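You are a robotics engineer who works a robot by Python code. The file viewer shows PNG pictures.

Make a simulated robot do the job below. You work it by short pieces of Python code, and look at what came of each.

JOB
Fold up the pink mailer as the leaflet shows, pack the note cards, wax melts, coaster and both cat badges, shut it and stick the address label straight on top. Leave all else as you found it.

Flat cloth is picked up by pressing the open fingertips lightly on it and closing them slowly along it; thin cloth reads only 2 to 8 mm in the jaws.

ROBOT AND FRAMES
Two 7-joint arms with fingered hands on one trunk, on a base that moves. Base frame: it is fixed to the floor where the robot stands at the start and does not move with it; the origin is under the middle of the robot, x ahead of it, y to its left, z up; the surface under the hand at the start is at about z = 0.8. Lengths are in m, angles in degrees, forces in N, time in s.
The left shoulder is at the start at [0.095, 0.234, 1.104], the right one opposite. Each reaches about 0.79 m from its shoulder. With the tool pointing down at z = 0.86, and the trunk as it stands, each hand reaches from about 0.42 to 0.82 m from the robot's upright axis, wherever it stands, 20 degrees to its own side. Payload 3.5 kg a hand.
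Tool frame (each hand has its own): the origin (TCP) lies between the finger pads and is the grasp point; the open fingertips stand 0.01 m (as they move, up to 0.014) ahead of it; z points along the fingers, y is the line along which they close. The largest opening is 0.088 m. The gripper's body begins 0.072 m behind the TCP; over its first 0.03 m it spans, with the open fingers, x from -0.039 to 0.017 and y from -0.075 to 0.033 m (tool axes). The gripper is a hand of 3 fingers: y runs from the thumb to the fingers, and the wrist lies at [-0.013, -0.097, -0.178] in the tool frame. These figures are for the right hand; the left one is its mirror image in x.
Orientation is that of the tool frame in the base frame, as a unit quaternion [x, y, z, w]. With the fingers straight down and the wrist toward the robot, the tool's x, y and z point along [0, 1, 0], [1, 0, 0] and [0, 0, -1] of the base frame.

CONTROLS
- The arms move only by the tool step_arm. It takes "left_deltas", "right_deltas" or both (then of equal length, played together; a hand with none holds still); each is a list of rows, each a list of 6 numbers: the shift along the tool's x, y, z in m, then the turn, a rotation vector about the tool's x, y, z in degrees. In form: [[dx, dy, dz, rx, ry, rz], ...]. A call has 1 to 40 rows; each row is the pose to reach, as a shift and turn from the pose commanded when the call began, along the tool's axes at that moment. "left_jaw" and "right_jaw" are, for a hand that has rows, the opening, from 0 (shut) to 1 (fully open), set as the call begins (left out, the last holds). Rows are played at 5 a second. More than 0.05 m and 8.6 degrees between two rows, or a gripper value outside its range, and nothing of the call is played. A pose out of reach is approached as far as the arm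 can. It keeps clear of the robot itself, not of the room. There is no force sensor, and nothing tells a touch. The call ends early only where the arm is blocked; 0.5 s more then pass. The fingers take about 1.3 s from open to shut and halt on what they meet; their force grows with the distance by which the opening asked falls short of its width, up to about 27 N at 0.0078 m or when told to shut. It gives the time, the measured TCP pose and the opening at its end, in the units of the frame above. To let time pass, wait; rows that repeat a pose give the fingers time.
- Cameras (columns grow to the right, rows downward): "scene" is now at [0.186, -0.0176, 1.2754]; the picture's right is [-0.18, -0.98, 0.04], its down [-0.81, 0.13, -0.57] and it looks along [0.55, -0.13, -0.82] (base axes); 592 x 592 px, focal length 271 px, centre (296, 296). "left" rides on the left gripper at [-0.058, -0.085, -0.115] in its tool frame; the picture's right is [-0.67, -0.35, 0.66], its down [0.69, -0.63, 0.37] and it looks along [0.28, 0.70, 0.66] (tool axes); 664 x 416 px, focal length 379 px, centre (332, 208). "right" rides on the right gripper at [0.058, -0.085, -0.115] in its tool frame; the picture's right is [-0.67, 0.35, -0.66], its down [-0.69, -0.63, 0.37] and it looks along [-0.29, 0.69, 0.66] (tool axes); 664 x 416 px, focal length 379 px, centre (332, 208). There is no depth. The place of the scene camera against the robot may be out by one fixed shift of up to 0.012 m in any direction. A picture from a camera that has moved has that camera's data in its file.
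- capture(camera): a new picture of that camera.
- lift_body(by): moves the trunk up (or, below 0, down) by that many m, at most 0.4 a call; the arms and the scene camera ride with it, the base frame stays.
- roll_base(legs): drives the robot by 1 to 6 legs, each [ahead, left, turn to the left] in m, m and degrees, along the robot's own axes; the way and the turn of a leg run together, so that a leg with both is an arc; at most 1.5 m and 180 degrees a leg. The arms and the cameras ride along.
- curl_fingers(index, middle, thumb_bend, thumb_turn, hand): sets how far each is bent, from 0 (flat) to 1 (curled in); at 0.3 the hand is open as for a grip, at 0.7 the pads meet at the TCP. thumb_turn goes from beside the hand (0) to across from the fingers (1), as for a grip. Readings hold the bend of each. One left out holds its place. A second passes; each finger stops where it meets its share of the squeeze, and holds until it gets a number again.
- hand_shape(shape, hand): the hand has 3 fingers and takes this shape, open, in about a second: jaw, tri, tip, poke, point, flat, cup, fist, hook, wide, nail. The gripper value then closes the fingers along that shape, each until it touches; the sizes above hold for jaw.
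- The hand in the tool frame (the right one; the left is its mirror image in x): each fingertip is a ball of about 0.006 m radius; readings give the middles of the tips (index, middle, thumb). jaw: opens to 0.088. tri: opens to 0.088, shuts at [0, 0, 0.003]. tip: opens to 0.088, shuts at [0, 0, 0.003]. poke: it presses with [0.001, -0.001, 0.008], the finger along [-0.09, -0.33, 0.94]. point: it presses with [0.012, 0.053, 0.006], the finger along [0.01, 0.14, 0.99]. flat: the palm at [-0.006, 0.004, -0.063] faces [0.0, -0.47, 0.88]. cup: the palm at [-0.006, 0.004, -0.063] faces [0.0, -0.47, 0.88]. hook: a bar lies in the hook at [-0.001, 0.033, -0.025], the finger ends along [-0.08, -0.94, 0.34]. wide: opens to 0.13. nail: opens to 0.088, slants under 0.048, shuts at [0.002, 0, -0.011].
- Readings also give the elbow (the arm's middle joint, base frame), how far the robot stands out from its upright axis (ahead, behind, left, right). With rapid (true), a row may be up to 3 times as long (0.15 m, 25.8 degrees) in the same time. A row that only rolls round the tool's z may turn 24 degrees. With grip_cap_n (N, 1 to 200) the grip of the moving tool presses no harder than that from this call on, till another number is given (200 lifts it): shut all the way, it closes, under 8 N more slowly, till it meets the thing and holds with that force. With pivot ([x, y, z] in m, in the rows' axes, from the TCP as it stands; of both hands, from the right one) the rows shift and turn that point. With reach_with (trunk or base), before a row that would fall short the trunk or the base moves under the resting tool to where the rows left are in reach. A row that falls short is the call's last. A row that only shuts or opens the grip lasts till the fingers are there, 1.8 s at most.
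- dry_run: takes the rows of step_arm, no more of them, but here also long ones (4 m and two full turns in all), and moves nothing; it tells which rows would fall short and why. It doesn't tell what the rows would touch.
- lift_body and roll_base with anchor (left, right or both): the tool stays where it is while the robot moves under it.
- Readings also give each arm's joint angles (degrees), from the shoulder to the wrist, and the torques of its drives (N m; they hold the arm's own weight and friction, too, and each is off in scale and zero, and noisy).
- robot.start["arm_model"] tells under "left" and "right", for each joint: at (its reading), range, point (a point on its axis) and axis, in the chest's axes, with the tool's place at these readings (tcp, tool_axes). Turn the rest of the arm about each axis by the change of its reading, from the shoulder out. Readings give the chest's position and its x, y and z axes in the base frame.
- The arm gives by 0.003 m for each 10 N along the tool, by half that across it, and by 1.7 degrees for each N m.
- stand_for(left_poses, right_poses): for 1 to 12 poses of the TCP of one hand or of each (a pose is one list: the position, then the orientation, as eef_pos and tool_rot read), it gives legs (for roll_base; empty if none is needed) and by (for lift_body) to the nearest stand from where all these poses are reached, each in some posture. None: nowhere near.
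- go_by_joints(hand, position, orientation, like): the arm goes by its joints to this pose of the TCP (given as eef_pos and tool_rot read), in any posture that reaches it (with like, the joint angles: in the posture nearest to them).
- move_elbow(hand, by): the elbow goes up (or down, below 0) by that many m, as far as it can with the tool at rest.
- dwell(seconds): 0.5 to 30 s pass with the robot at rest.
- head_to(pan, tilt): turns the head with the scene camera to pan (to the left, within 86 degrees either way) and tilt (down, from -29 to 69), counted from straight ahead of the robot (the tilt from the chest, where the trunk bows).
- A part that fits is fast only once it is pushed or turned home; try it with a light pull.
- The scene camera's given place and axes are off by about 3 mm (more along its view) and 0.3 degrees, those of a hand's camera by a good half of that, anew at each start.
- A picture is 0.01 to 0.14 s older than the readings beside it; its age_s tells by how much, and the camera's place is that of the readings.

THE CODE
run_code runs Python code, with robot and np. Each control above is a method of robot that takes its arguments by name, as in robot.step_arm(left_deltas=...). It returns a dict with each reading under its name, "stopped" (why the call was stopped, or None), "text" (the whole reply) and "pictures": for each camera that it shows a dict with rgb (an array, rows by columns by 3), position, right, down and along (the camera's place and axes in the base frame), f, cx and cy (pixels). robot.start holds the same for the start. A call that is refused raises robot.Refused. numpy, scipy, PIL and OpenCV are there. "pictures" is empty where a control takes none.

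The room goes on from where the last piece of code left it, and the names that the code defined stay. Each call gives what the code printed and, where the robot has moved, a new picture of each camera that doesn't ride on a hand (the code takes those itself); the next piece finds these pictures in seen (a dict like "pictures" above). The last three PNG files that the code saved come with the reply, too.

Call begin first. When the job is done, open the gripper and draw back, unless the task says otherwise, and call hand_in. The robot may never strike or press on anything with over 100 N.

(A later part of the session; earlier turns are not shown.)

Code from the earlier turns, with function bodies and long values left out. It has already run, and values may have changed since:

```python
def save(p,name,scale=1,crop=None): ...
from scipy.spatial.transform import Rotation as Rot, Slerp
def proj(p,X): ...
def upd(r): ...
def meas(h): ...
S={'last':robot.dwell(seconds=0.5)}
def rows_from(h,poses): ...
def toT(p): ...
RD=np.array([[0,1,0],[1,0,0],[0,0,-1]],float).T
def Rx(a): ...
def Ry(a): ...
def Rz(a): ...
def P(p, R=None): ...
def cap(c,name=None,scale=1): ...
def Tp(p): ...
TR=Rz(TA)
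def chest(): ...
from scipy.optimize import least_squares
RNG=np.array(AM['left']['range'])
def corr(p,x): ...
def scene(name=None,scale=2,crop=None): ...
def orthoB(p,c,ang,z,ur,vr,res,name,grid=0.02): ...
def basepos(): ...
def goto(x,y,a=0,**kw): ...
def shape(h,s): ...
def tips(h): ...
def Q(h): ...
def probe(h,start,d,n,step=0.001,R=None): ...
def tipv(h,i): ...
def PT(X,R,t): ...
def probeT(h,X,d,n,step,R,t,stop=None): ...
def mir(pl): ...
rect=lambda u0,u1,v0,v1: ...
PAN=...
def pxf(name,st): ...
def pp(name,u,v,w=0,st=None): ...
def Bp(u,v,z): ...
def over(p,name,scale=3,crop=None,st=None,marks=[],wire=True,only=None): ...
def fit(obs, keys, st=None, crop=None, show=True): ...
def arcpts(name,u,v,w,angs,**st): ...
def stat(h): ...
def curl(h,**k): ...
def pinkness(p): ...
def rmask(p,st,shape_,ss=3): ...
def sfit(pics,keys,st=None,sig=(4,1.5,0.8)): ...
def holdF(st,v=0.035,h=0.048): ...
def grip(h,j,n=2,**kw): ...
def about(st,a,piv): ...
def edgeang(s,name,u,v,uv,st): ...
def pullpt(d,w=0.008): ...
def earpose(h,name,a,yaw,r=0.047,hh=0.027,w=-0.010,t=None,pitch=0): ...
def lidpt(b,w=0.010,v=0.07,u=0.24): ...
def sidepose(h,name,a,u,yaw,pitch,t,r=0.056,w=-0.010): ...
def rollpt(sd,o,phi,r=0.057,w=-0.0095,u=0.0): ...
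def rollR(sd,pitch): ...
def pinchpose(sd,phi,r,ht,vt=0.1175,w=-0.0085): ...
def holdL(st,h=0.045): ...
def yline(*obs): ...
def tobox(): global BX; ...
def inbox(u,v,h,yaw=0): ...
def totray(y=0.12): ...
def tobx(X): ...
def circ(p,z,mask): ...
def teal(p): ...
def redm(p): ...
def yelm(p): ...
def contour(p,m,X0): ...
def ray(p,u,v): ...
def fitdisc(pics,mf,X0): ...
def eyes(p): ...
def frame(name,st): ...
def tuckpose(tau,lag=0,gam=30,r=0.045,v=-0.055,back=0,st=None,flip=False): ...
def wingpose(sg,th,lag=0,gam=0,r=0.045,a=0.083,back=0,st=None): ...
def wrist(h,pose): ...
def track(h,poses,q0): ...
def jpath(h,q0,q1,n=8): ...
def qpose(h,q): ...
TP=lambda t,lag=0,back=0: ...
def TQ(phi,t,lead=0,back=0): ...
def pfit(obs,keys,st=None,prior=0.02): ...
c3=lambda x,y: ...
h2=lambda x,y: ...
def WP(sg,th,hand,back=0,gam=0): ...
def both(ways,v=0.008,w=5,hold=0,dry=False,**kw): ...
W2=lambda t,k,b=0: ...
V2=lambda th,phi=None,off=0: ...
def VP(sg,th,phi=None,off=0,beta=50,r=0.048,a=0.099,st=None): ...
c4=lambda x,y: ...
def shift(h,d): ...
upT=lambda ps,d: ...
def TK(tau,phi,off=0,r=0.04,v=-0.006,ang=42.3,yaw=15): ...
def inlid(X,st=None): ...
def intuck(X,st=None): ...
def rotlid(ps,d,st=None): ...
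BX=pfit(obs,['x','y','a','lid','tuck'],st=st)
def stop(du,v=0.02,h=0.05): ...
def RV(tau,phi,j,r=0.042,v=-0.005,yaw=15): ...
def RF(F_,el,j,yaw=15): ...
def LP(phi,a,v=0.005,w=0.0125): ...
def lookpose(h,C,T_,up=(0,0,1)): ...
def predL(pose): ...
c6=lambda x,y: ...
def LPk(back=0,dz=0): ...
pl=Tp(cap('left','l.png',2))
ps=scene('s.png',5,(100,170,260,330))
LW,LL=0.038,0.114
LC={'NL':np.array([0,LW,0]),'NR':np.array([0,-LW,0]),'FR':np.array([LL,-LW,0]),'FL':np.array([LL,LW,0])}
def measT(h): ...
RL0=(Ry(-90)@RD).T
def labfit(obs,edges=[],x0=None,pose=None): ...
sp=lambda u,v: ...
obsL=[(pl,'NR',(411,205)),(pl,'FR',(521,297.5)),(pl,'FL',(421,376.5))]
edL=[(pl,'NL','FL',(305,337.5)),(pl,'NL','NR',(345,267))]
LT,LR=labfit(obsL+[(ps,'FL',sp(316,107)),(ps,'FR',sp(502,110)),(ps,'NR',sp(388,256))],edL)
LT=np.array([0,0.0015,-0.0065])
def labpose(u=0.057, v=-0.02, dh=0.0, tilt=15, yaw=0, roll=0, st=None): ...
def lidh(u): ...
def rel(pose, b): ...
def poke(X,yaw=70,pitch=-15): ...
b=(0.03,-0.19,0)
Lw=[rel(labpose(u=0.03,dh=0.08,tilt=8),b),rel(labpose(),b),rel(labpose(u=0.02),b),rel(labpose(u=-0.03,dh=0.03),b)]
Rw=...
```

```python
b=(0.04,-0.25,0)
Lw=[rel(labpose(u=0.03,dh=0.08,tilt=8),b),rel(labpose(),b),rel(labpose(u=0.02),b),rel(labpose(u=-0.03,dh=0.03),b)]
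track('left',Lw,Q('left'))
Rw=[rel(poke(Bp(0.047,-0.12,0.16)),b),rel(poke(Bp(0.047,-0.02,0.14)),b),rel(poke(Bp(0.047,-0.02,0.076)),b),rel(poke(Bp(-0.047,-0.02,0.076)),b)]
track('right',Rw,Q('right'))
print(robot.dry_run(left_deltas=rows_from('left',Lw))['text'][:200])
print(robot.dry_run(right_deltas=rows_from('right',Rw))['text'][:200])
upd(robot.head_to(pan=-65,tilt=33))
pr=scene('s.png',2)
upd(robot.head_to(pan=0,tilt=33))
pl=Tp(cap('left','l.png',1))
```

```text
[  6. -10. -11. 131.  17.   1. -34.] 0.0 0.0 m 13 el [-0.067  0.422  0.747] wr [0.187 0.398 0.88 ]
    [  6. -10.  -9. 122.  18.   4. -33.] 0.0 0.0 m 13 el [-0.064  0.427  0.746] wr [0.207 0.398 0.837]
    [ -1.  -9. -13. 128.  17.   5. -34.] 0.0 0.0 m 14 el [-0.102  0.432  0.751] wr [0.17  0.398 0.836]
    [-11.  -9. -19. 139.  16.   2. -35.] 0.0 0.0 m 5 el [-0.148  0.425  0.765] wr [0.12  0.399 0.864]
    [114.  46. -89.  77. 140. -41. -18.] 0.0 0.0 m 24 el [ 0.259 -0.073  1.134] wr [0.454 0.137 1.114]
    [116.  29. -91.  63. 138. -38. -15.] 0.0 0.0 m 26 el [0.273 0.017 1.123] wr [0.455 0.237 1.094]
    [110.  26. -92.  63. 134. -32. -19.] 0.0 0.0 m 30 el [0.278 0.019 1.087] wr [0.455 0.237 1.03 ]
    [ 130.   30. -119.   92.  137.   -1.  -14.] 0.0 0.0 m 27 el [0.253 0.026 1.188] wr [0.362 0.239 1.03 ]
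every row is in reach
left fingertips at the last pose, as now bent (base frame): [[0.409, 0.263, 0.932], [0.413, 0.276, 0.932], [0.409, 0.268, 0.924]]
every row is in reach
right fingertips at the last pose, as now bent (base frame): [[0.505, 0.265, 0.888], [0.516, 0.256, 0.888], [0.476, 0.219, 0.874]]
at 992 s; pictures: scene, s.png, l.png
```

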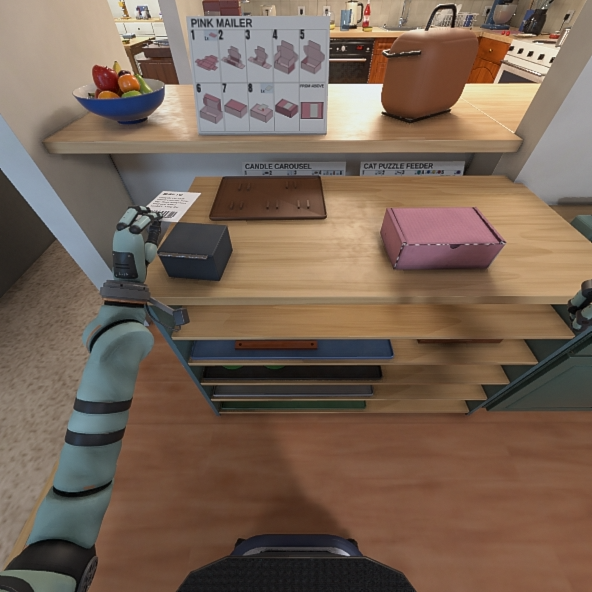

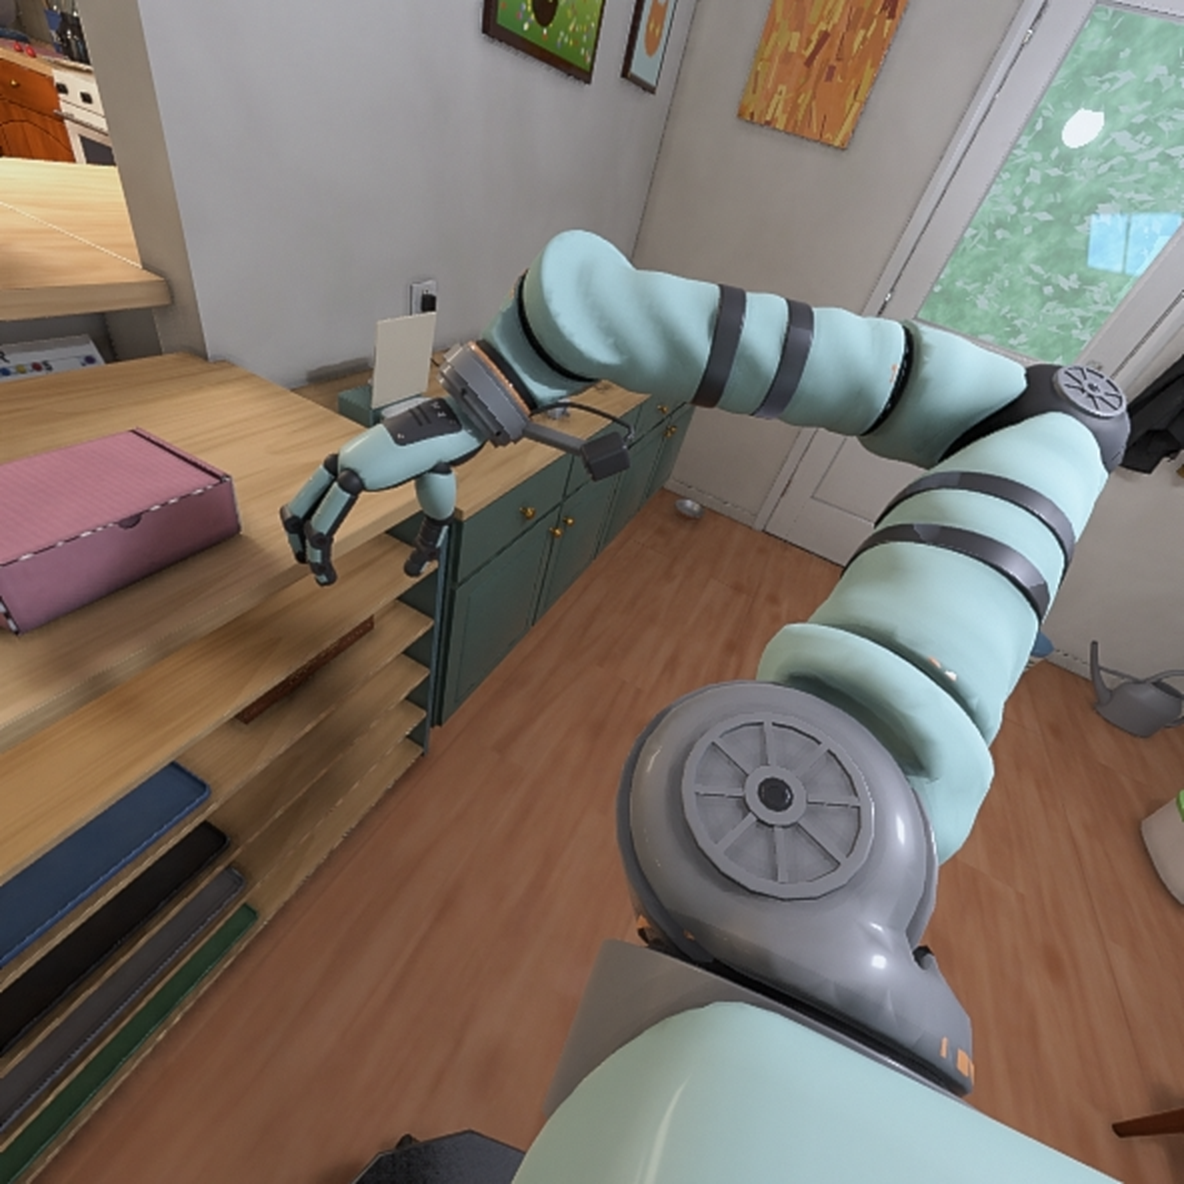

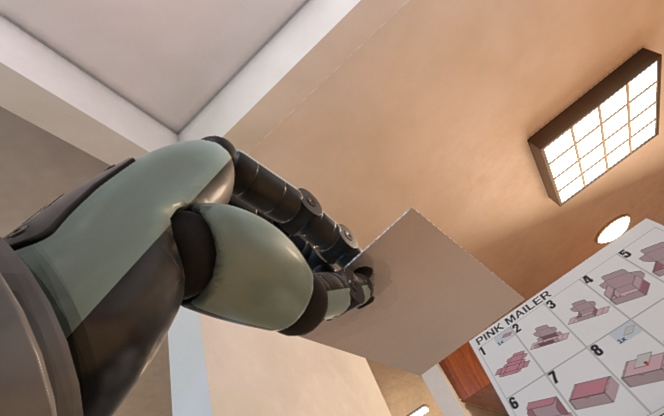

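```python
Lp=rel(labpose(u=0.04,dh=0.085,tilt=8),b); Rp=rel(poke(Bp(-0.06,-0.25,0.2)),b)
both([(Lp,Rp)],dry=True)
both([(Lp,Rp)],v=0.02,w=3)
goto(*b)
print(Q('left'),Q('right'))
shape('poke','right') if False else None
pl=Tp(cap('left','l.png',2))
ps=scene('s.png',2)
```

```text
every row is in reach
left fingertips at the last pose, as now bent (base frame): [[0.473, 0.242, 0.977], [0.477, 0.255, 0.977], [0.473, 0.247, 0.969]]
right fingertips at the last pose, as now bent (base frame): [[0.421, 0.05, 1.012], [0.432, 0.041, 1.012], [0.392, 0.004, 0.998]]
left T-pos [0.3774 0.3786 0.9735] err(T,mm) [-1.5  3.2  0.9] ang 0.5 open 0.0
right T-pos [0.3846 0.1426 1.0088] err(T,mm) [ 1.9 -1.6  2.1] ang 0.3 open 0.0434
base [ 0.0331 -0.2492  0.3   ] None
[14.4, 12.7, -20.8, 132.5, 91.0, 29.2, -111.5] [98.5, 77.0, -64.0, 111.7, 129.7, -52.8, -1.0]
at 1000 s; pictures: scene, l.png, s.png
```

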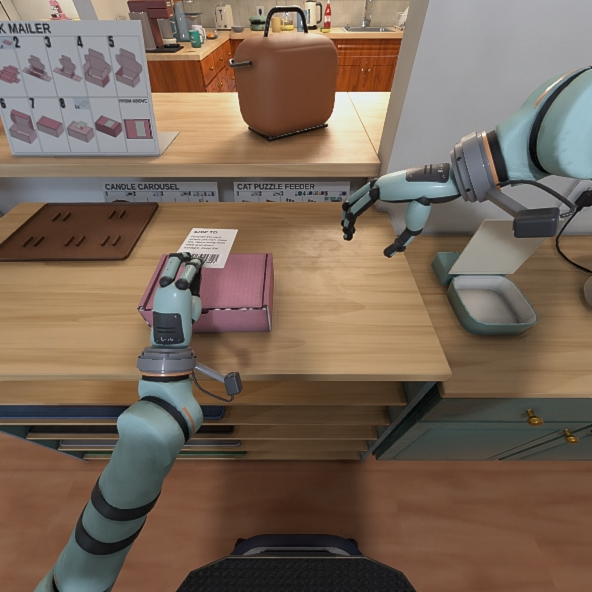

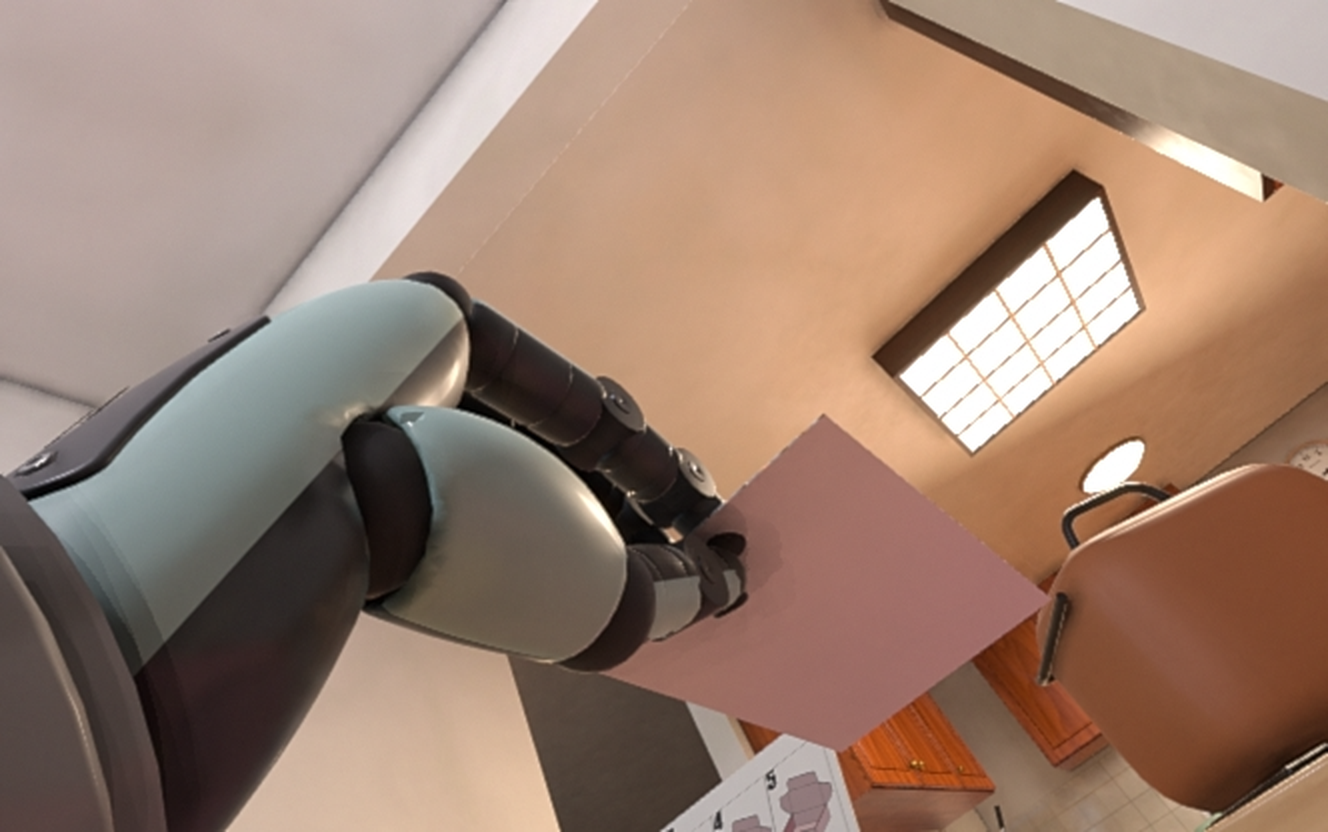

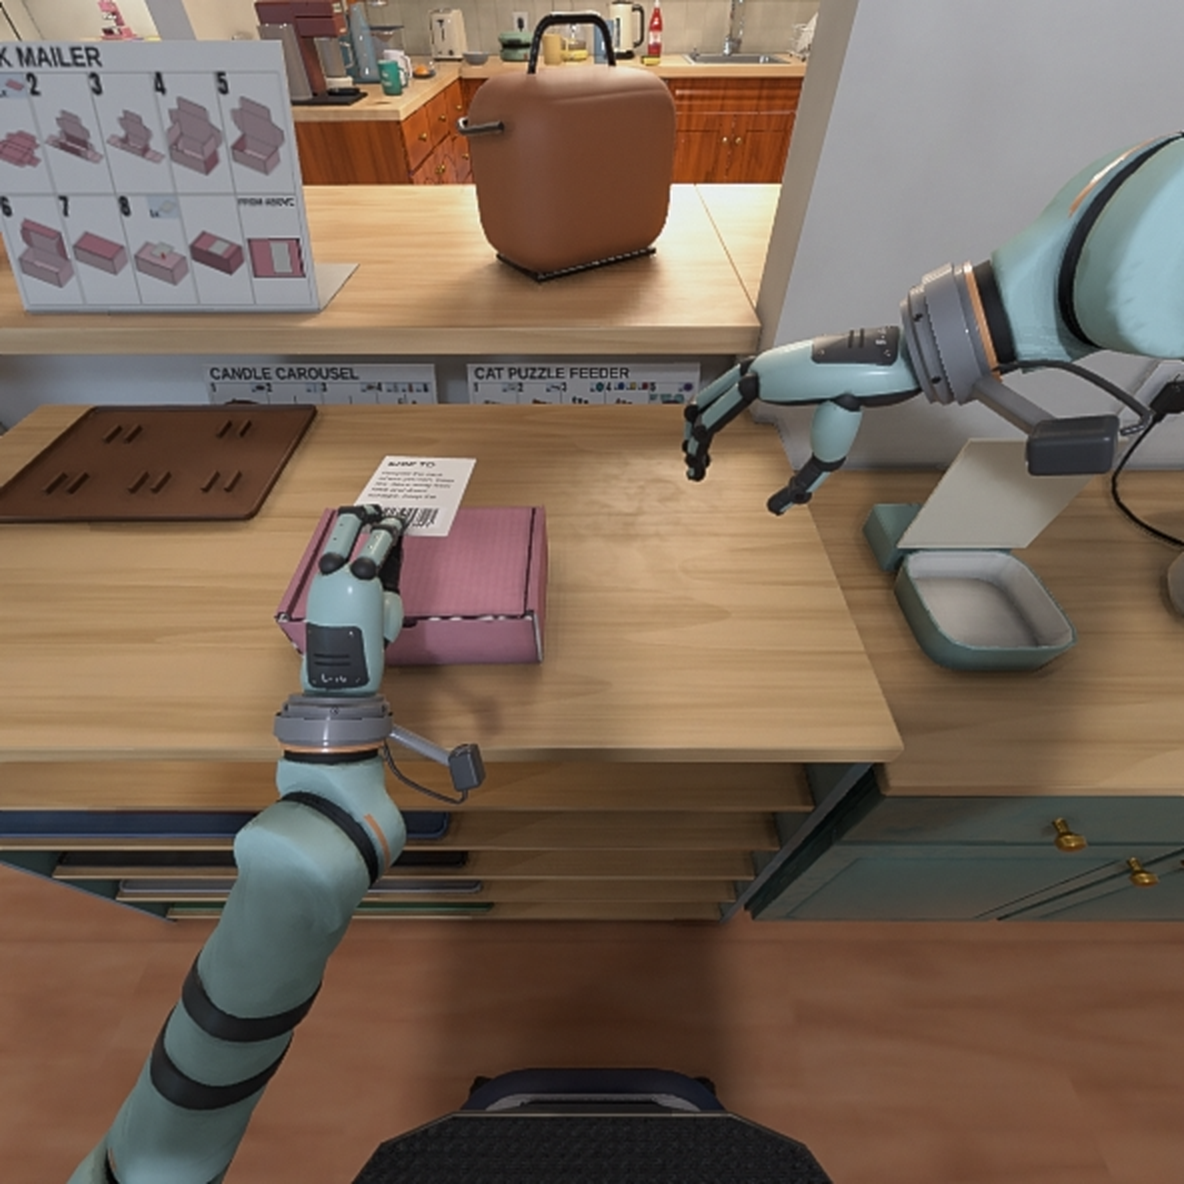

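```python
print(RNG)
shape('right','poke')
print(tips('right'), S['last']['right_fingertips'])
pr=Tp(cap('right'))
ps=scene()
over(ps,'s.png',7,(125,215,290,345),only=['lid','F','base'])
over(pr,'r.png',2,only=['lid','F','base'])
print(PAN.keys()); print(PAN['lid'][3],PAN['F'][3],PAN['base'][3])
```

```text
[[ -66.  170.]
 [ -23.  147.]
 [-147.  147.]
 [   2.  144.]
 [-164.  164.]
 [-164.  164.]
 [-172.  172.]]
[[ 0.5561 -0.3427  1.0058]
 [ 0.559  -0.3594  1.0435]
 [ 0.5452 -0.3504  1.0387]] [[0.0005, 0.0031, 0.0028], [-0.0081, -0.0012, -0.0374], [0.008, 0.001, -0.0318]]
dict_keys(['base', 'F', 'B', 'lid', 'tuck', 'eFL', 'eBL', 'wL', 'oL', 'sL', 'iL', 'eFR', 'eBR', 'wR', 'oR', 'sR', 'iR'])
[(0.1435, -0.097), (0.1435, 0.097), (0.2805, 0.097), (0.2805, -0.097)] [(-0.0695, -0.105), (-0.0695, 0.105), (-0.1425, 0.105), (-0.1425, -0.105)] [(-0.0695, -0.1085), (-0.0695, 0.1085), (0.0695, 0.1085), (0.0695, -0.1085)]
at 1001 s; pictures: scene, s.png, r.png
```

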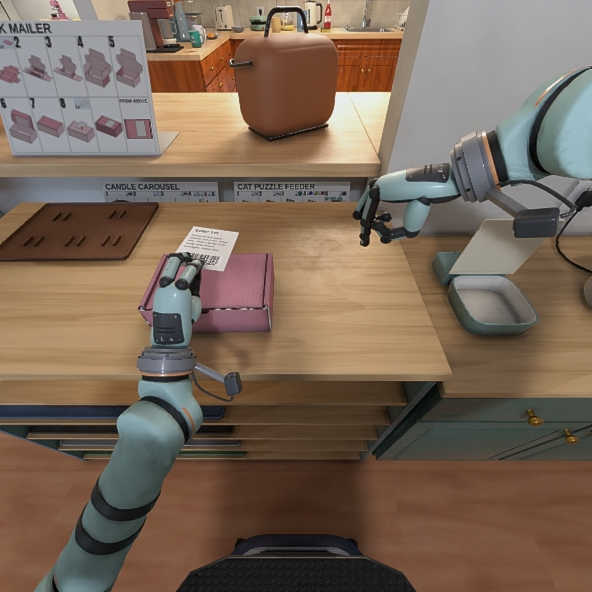

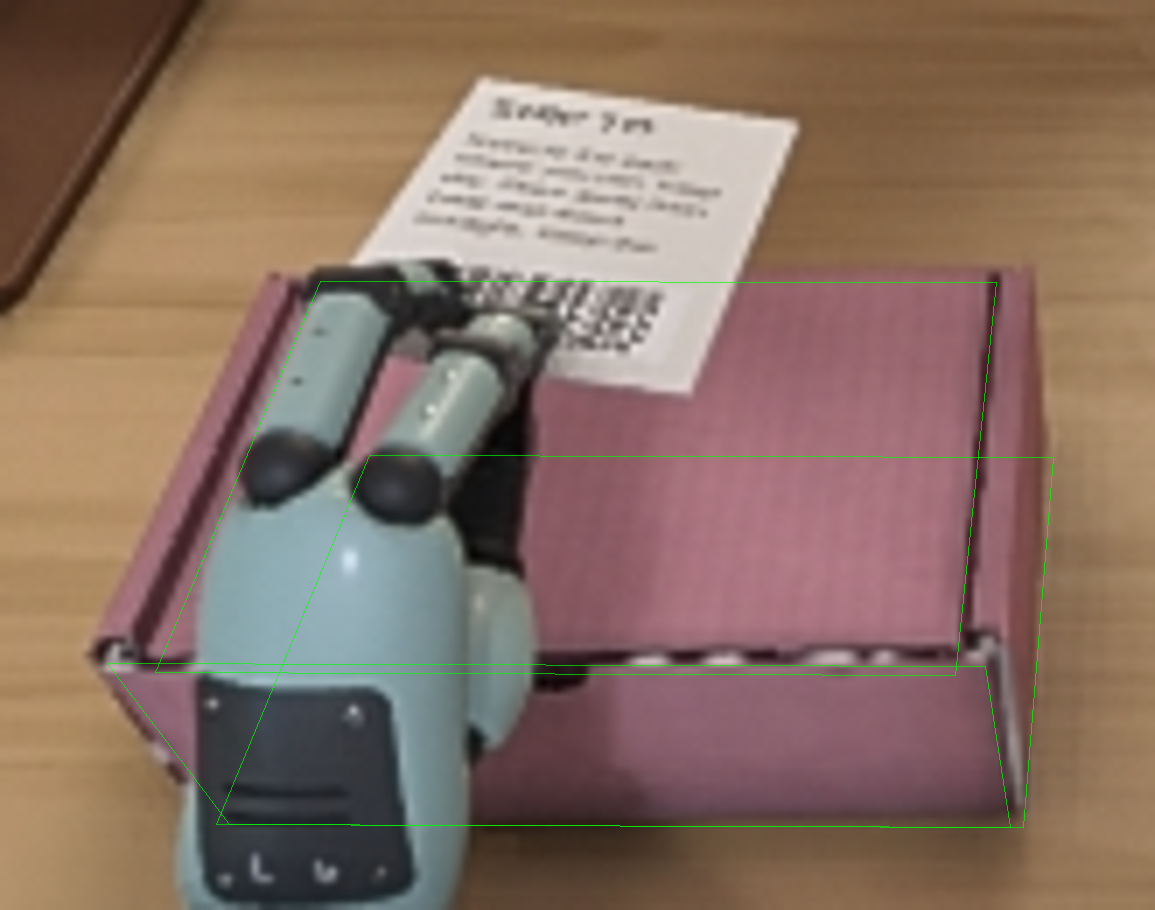

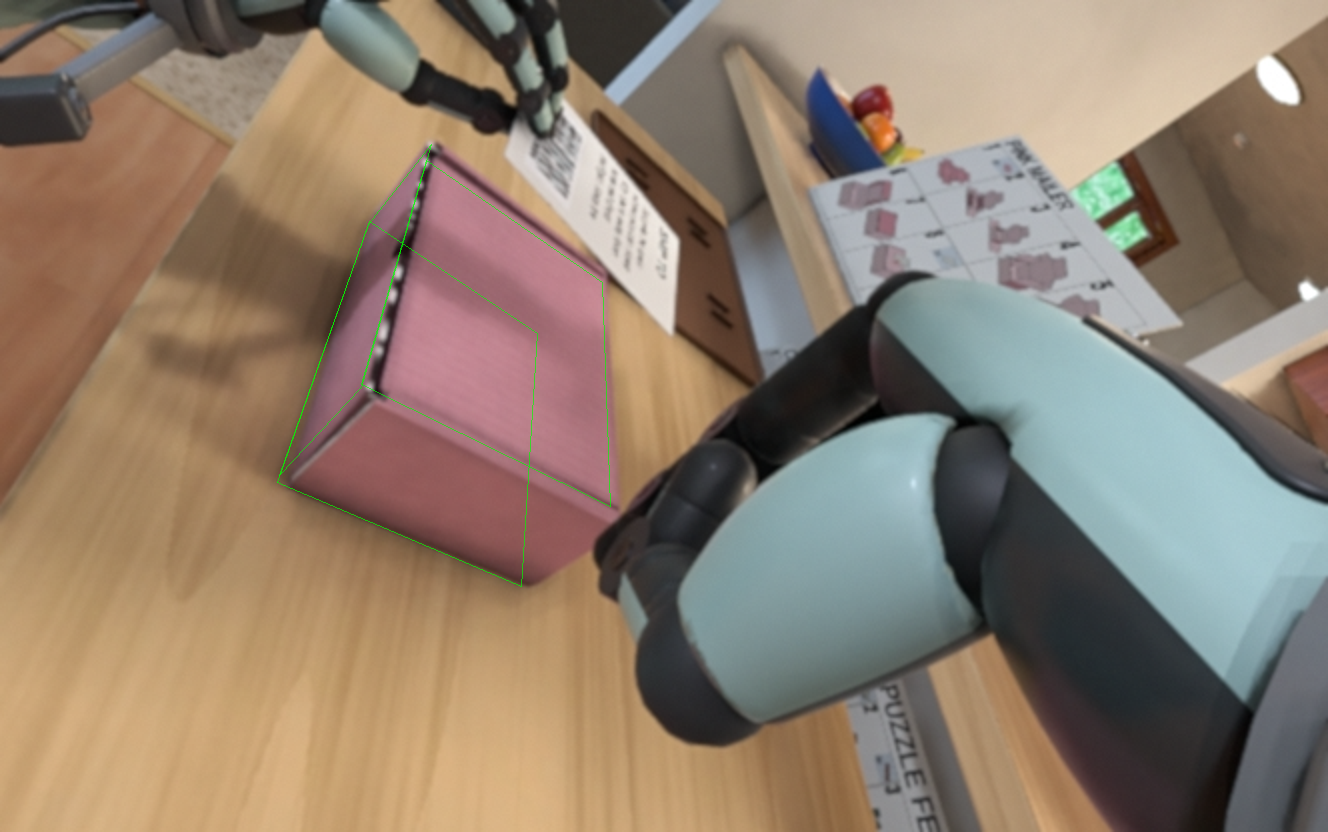

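```python
pl=Tp(cap('left','l.png',2))
ps=scene()
pr=Tp(cap('right'))
save(ps,'s.png',7,(125,215,290,345))
save(pr,'r.png',4,(120,30,380,310))
stat('left'); print(S['last']['left_fingertips'])
```

```text
left T-pos [ 0.5484 -0.1115  0.9749] err(T,mm) [-1.2  1.3 -0.1] ang 0.2 open 0.0
   tips  [[0.5502, -0.1174, 0.9765], [0.5526, -0.103, 0.9799], [0.5503, -0.1113, 0.971]] [0.71, 0.71, 0.71, 1.0] [4.27, 1.52, 1.42, 4.11, 0.02, -0.03, 0.04]
[[-0.0058, 0.0018, 0.002], [0.0088, 0.0051, 0.0036], [0.0002, -0.0038, 0.0021]]
at 1001 s; pictures: l.png, s.png, r.png
```

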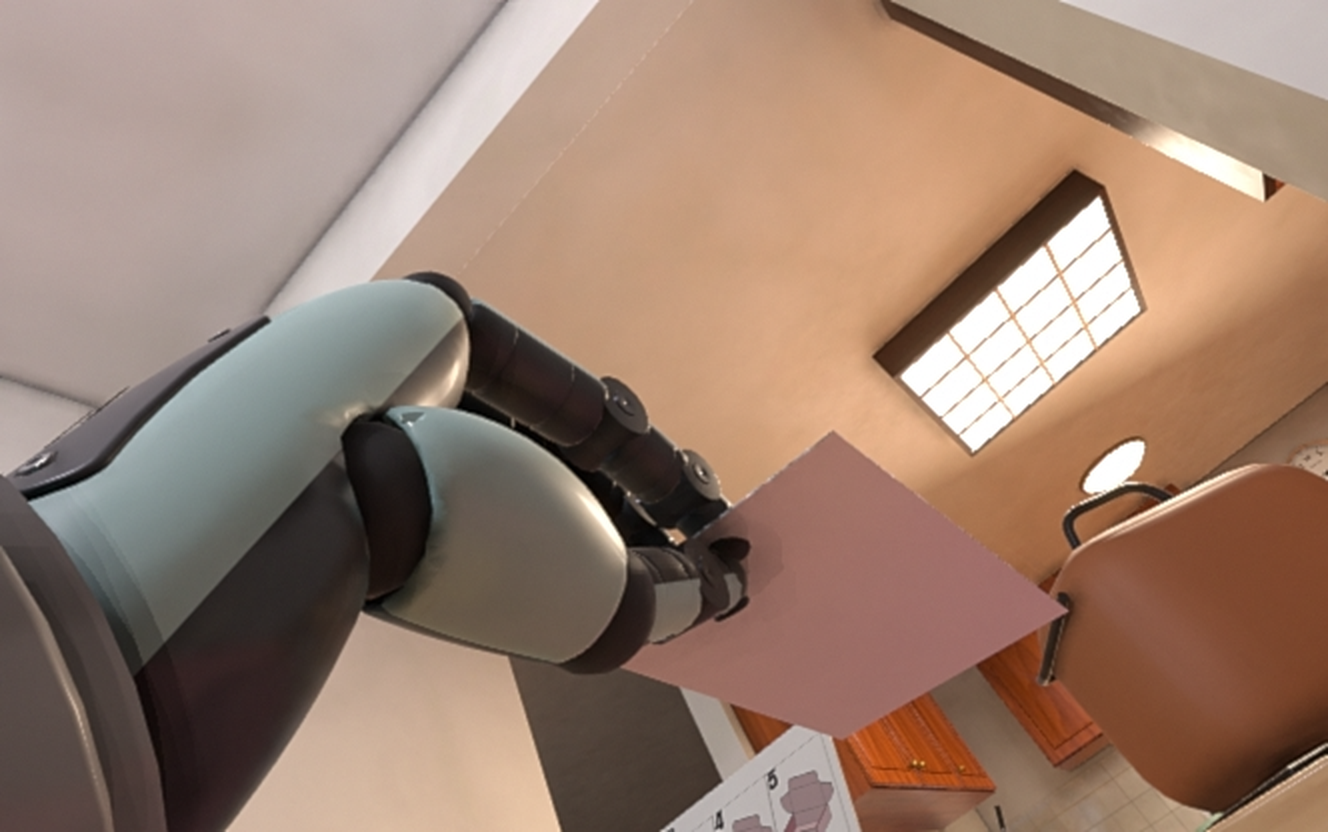

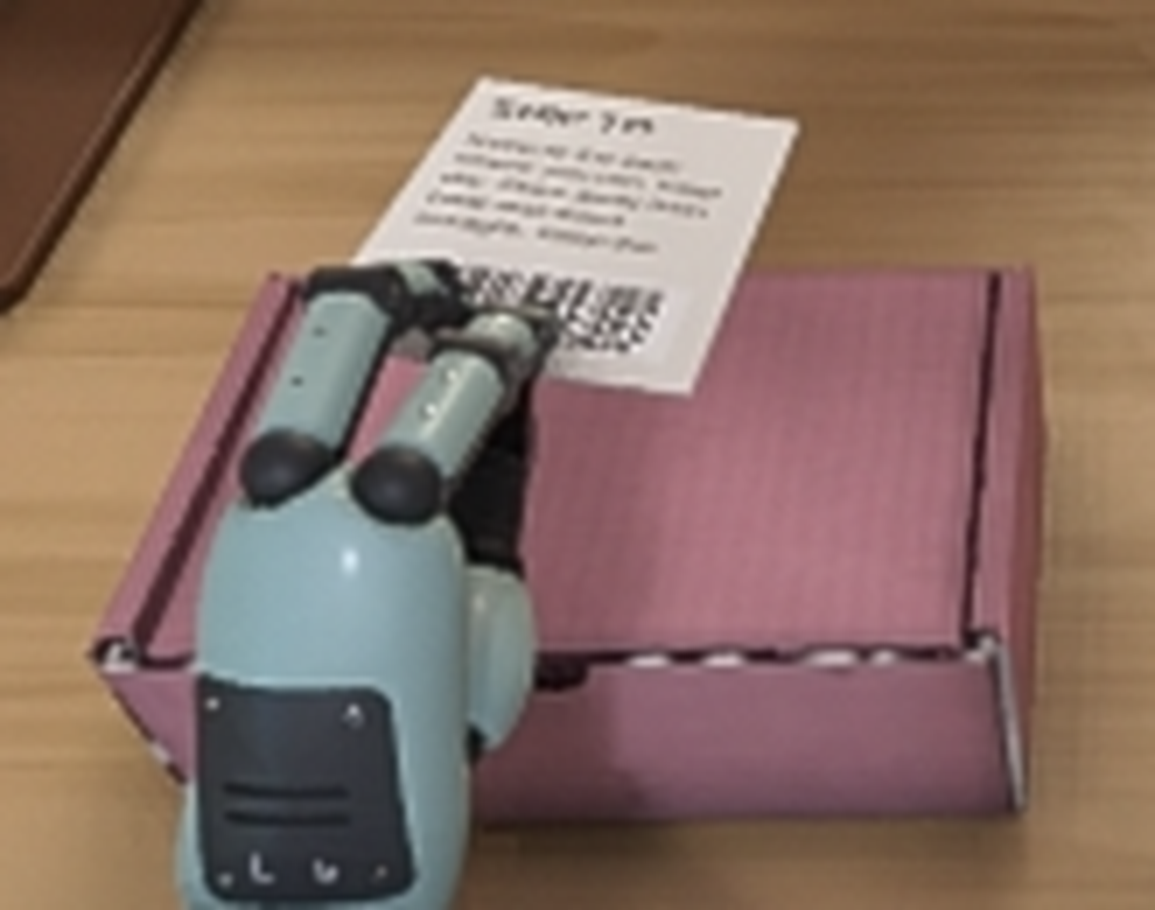

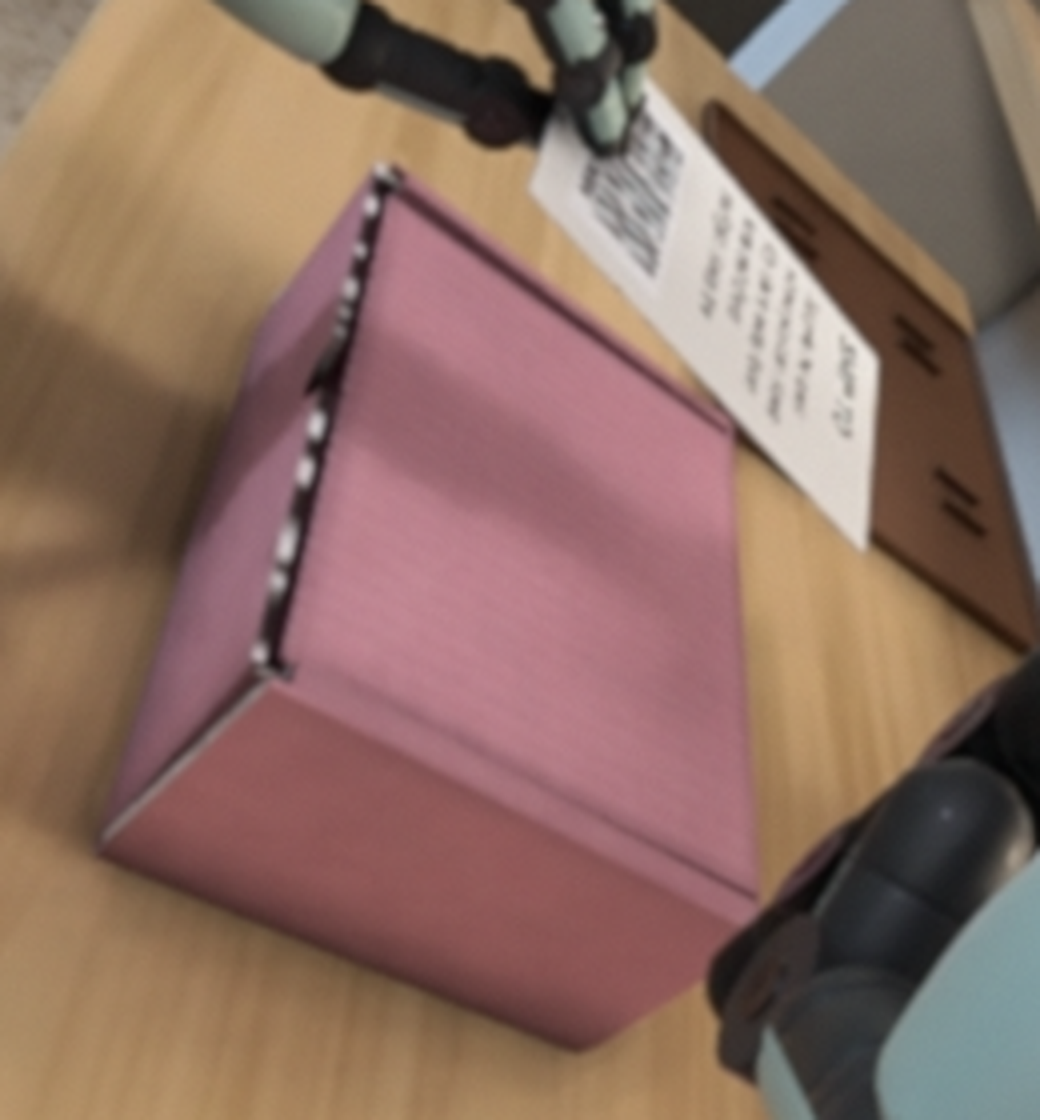

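```python
sp=lambda u,v:(125+u/7,215+v/7)
rp=lambda u,v:(120+u/4,30+v/4)
def boxfit(obs):
    def W(x,c): return np.array([x[0],x[1],0.7987])+Rz(x[2])@np.array(c)
    r=least_squares(lambda x:np.concatenate([proj(p,W(x,c))-np.array(px) for p,c,px in obs]),[BX['x'],BX['y'],BX['a']],x_scale=[1e-3,1e-3,1])
    print(np.round(r.x,4),np.round(r.fun,1)); return r.x
print(Bp(0,0,0))
oS=[(ps,(0.0695,-0.110,0.0755),sp(1033,267)),(ps,(0.0695,0.110,0.0755),sp(268,272)),(ps,(-0.0695,0.110,0.0755),sp(92,652)),(ps,(-0.0695,-0.110,0.0755),sp(1000,640)),(ps,(-0.0695,-0.110,0),sp(1028,810))]
oR=[(pr,(-0.0695,-0.110,0),rp(102,850)),(pr,(0.0695,-0.110,0),rp(580,1052)),(pr,(0.0695,-0.110,0.0755),rp(757,915)),(pr,(0.0695,0.110,0.0755),rp(733,415)),(pr,(-0.0695,0.110,0.0755),rp(390,162)),(pr,(-0.0695,-0.110,0.0755),rp(272,680))]
boxfit(oS);boxfit(oR);xb=boxfit(oS+oR)
obsL=[(pl,'NR',(416.5,215)),(pl,'FR',(533.5,304)),(pl,'FL',(419,370))]
edL=[(pl,'NL','FL',(311,334))]
obsS=[(ps,'FL',sp(481,76)),(ps,'FR',sp(800,121)),(ps,'NR',sp(692,396))]
obsR=[(pr,'FL',rp(879,358)),(pr,'FR',rp(866,552)),(pr,'NR',rp(529,188))]
labfit(obsL,edL); labfit(obsL+obsS,edL); labfit(obsL+obsR,edL); labfit(obsL+obsS+obsR,edL)
```

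```text
[ 0.6185 -0.0953  0.7987]
[ 0.6204 -0.0938  0.4494] [ 0.  -0.5 -0.1 -0.1 -0.9 -0.5  0.9 -0.2  0.1  0.8]
[ 0.6201 -0.0918  0.9143] [-1.9  0.4 -0.8 -1.2  2.1  2.5 -0.8 -0.4  1.1 -1.6  1.5 -1. ]
[ 0.6202 -0.0925  0.8019] [-0.8 -0.7 -1.2  0.2 -1.7 -0.   0.4 -0.4 -0.4  0.6 -2.2  0.8 -0.9 -0.6  2.   3.1 -0.6 -0.   1.3 -1.3  1.2 -0.6]
x [-0.6 -0.8 -1.   0.2  5.1  6.7] res [ 0.  -0.3 -0.3  0.6  0.5 -0.7 -0.4]
corners T {'NL': array([ 0.542 , -0.0742,  0.9796]), 'NR': array([ 0.5387, -0.1494,  0.9695]), 'FR': array([ 0.6515, -0.1523,  0.9534]), 'FL': array([ 0.6548, -0.0771,  0.9635])}
x [-1.  -1.5 -2.2  0.1  4.9  7. ] res [ 0.2 -0.6  0.4  0.5  0.4 -0.9 -1.   0.  -1.  -0.3 -0.9 -0.3 -0.8]
corners T {'NL': array([ 0.5408, -0.0745,  0.979 ]), 'NR': array([ 0.5374, -0.1497,  0.9687]), 'FR': array([ 0.6503, -0.1527,  0.9529]), 'FL': array([ 0.6537, -0.0775,  0.9633])}
x [-0.7 -1.  -1.2  0.1  5.1  6.8] res [-0.  -0.2  0.3  0.5  0.9 -0.8 -0.4 -1.   0.1 -1.   0.5  0.2 -0.5]
corners T {'NL': array([ 0.5419, -0.0742,  0.9795]), 'NR': array([ 0.5384, -0.1494,  0.9693]), 'FR': array([ 0.6512, -0.1526,  0.9532]), 'FL': array([ 0.6548, -0.0774,  0.9634])}
x [-0.8 -1.2 -1.4  0.   5.   6.9] res [ 0.2 -0.3  0.6  0.4  1.  -0.9 -0.8 -0.3 -0.9 -0.6 -0.9 -0.8 -0.6 -1.  -0.2 -1.   0.   0.2 -0.5]
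corners T {'NL': array([ 0.5417, -0.0743,  0.9793]), 'NR': array([ 0.5381, -0.1496,  0.9691]), 'FR': array([ 0.6509, -0.1528,  0.9531]), 'FL': array([ 0.6545, -0.0776,  0.9633])}
at 1001 s; pictures: none, as the robot has not moved
```

```python
BX.update(x=0.6203,y=-0.093,a=0.6)
LT=np.array([-0.0008,0,-0.008]); LR=RL0@Rot.from_euler('zyx',[0.7,5,3],degrees=True).as_matrix()
Lp=labpose(dh=0.015,tilt=16); Rp=poke(Bp(0.047,-0.075,0.13),yaw=75)
both([(Lp,Rp)],dry=True)
both([(Lp,Rp)],v=0.015,w=3,hold=2)
def look3(cs=(125,215,290,345),cr=None):
    global pl,ps,pr
    pl=Tp(cap('left','l.png',2)); ps=scene('s.png',7,cs); pr=Tp(cap('right')); save(pr,'r.png',2 if cr is None else 4,cr)
look3()
print(Q('left'),Q('right'))
```

```text
every row is in reach
left fingertips at the last pose, as now bent (base frame): [[0.517, -0.284, 0.921], [0.523, -0.27, 0.922], [0.518, -0.277, 0.914]]
right fingertips at the last pose, as now bent (base frame): [[0.591, -0.353, 0.936], [0.589, -0.373, 0.973], [0.578, -0.36, 0.969]]
left T-pos [ 0.5745 -0.1119  0.9182] err(T,mm) [-1.3  0.8 -0.9] ang 0.2 open 0.0
right T-pos [ 0.6685 -0.1666  0.9372] err(T,mm) [-0.2  2.3  0.5] ang 0.3 open 0.0
[15.0, 11.7, -22.8, 125.5, 89.8, 36.3, -110.5] [101.5, 32.9, -66.9, 65.4, 125.9, -56.1, -15.1]
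at 1006 s; pictures: scene, l.png, s.png, r.png
```

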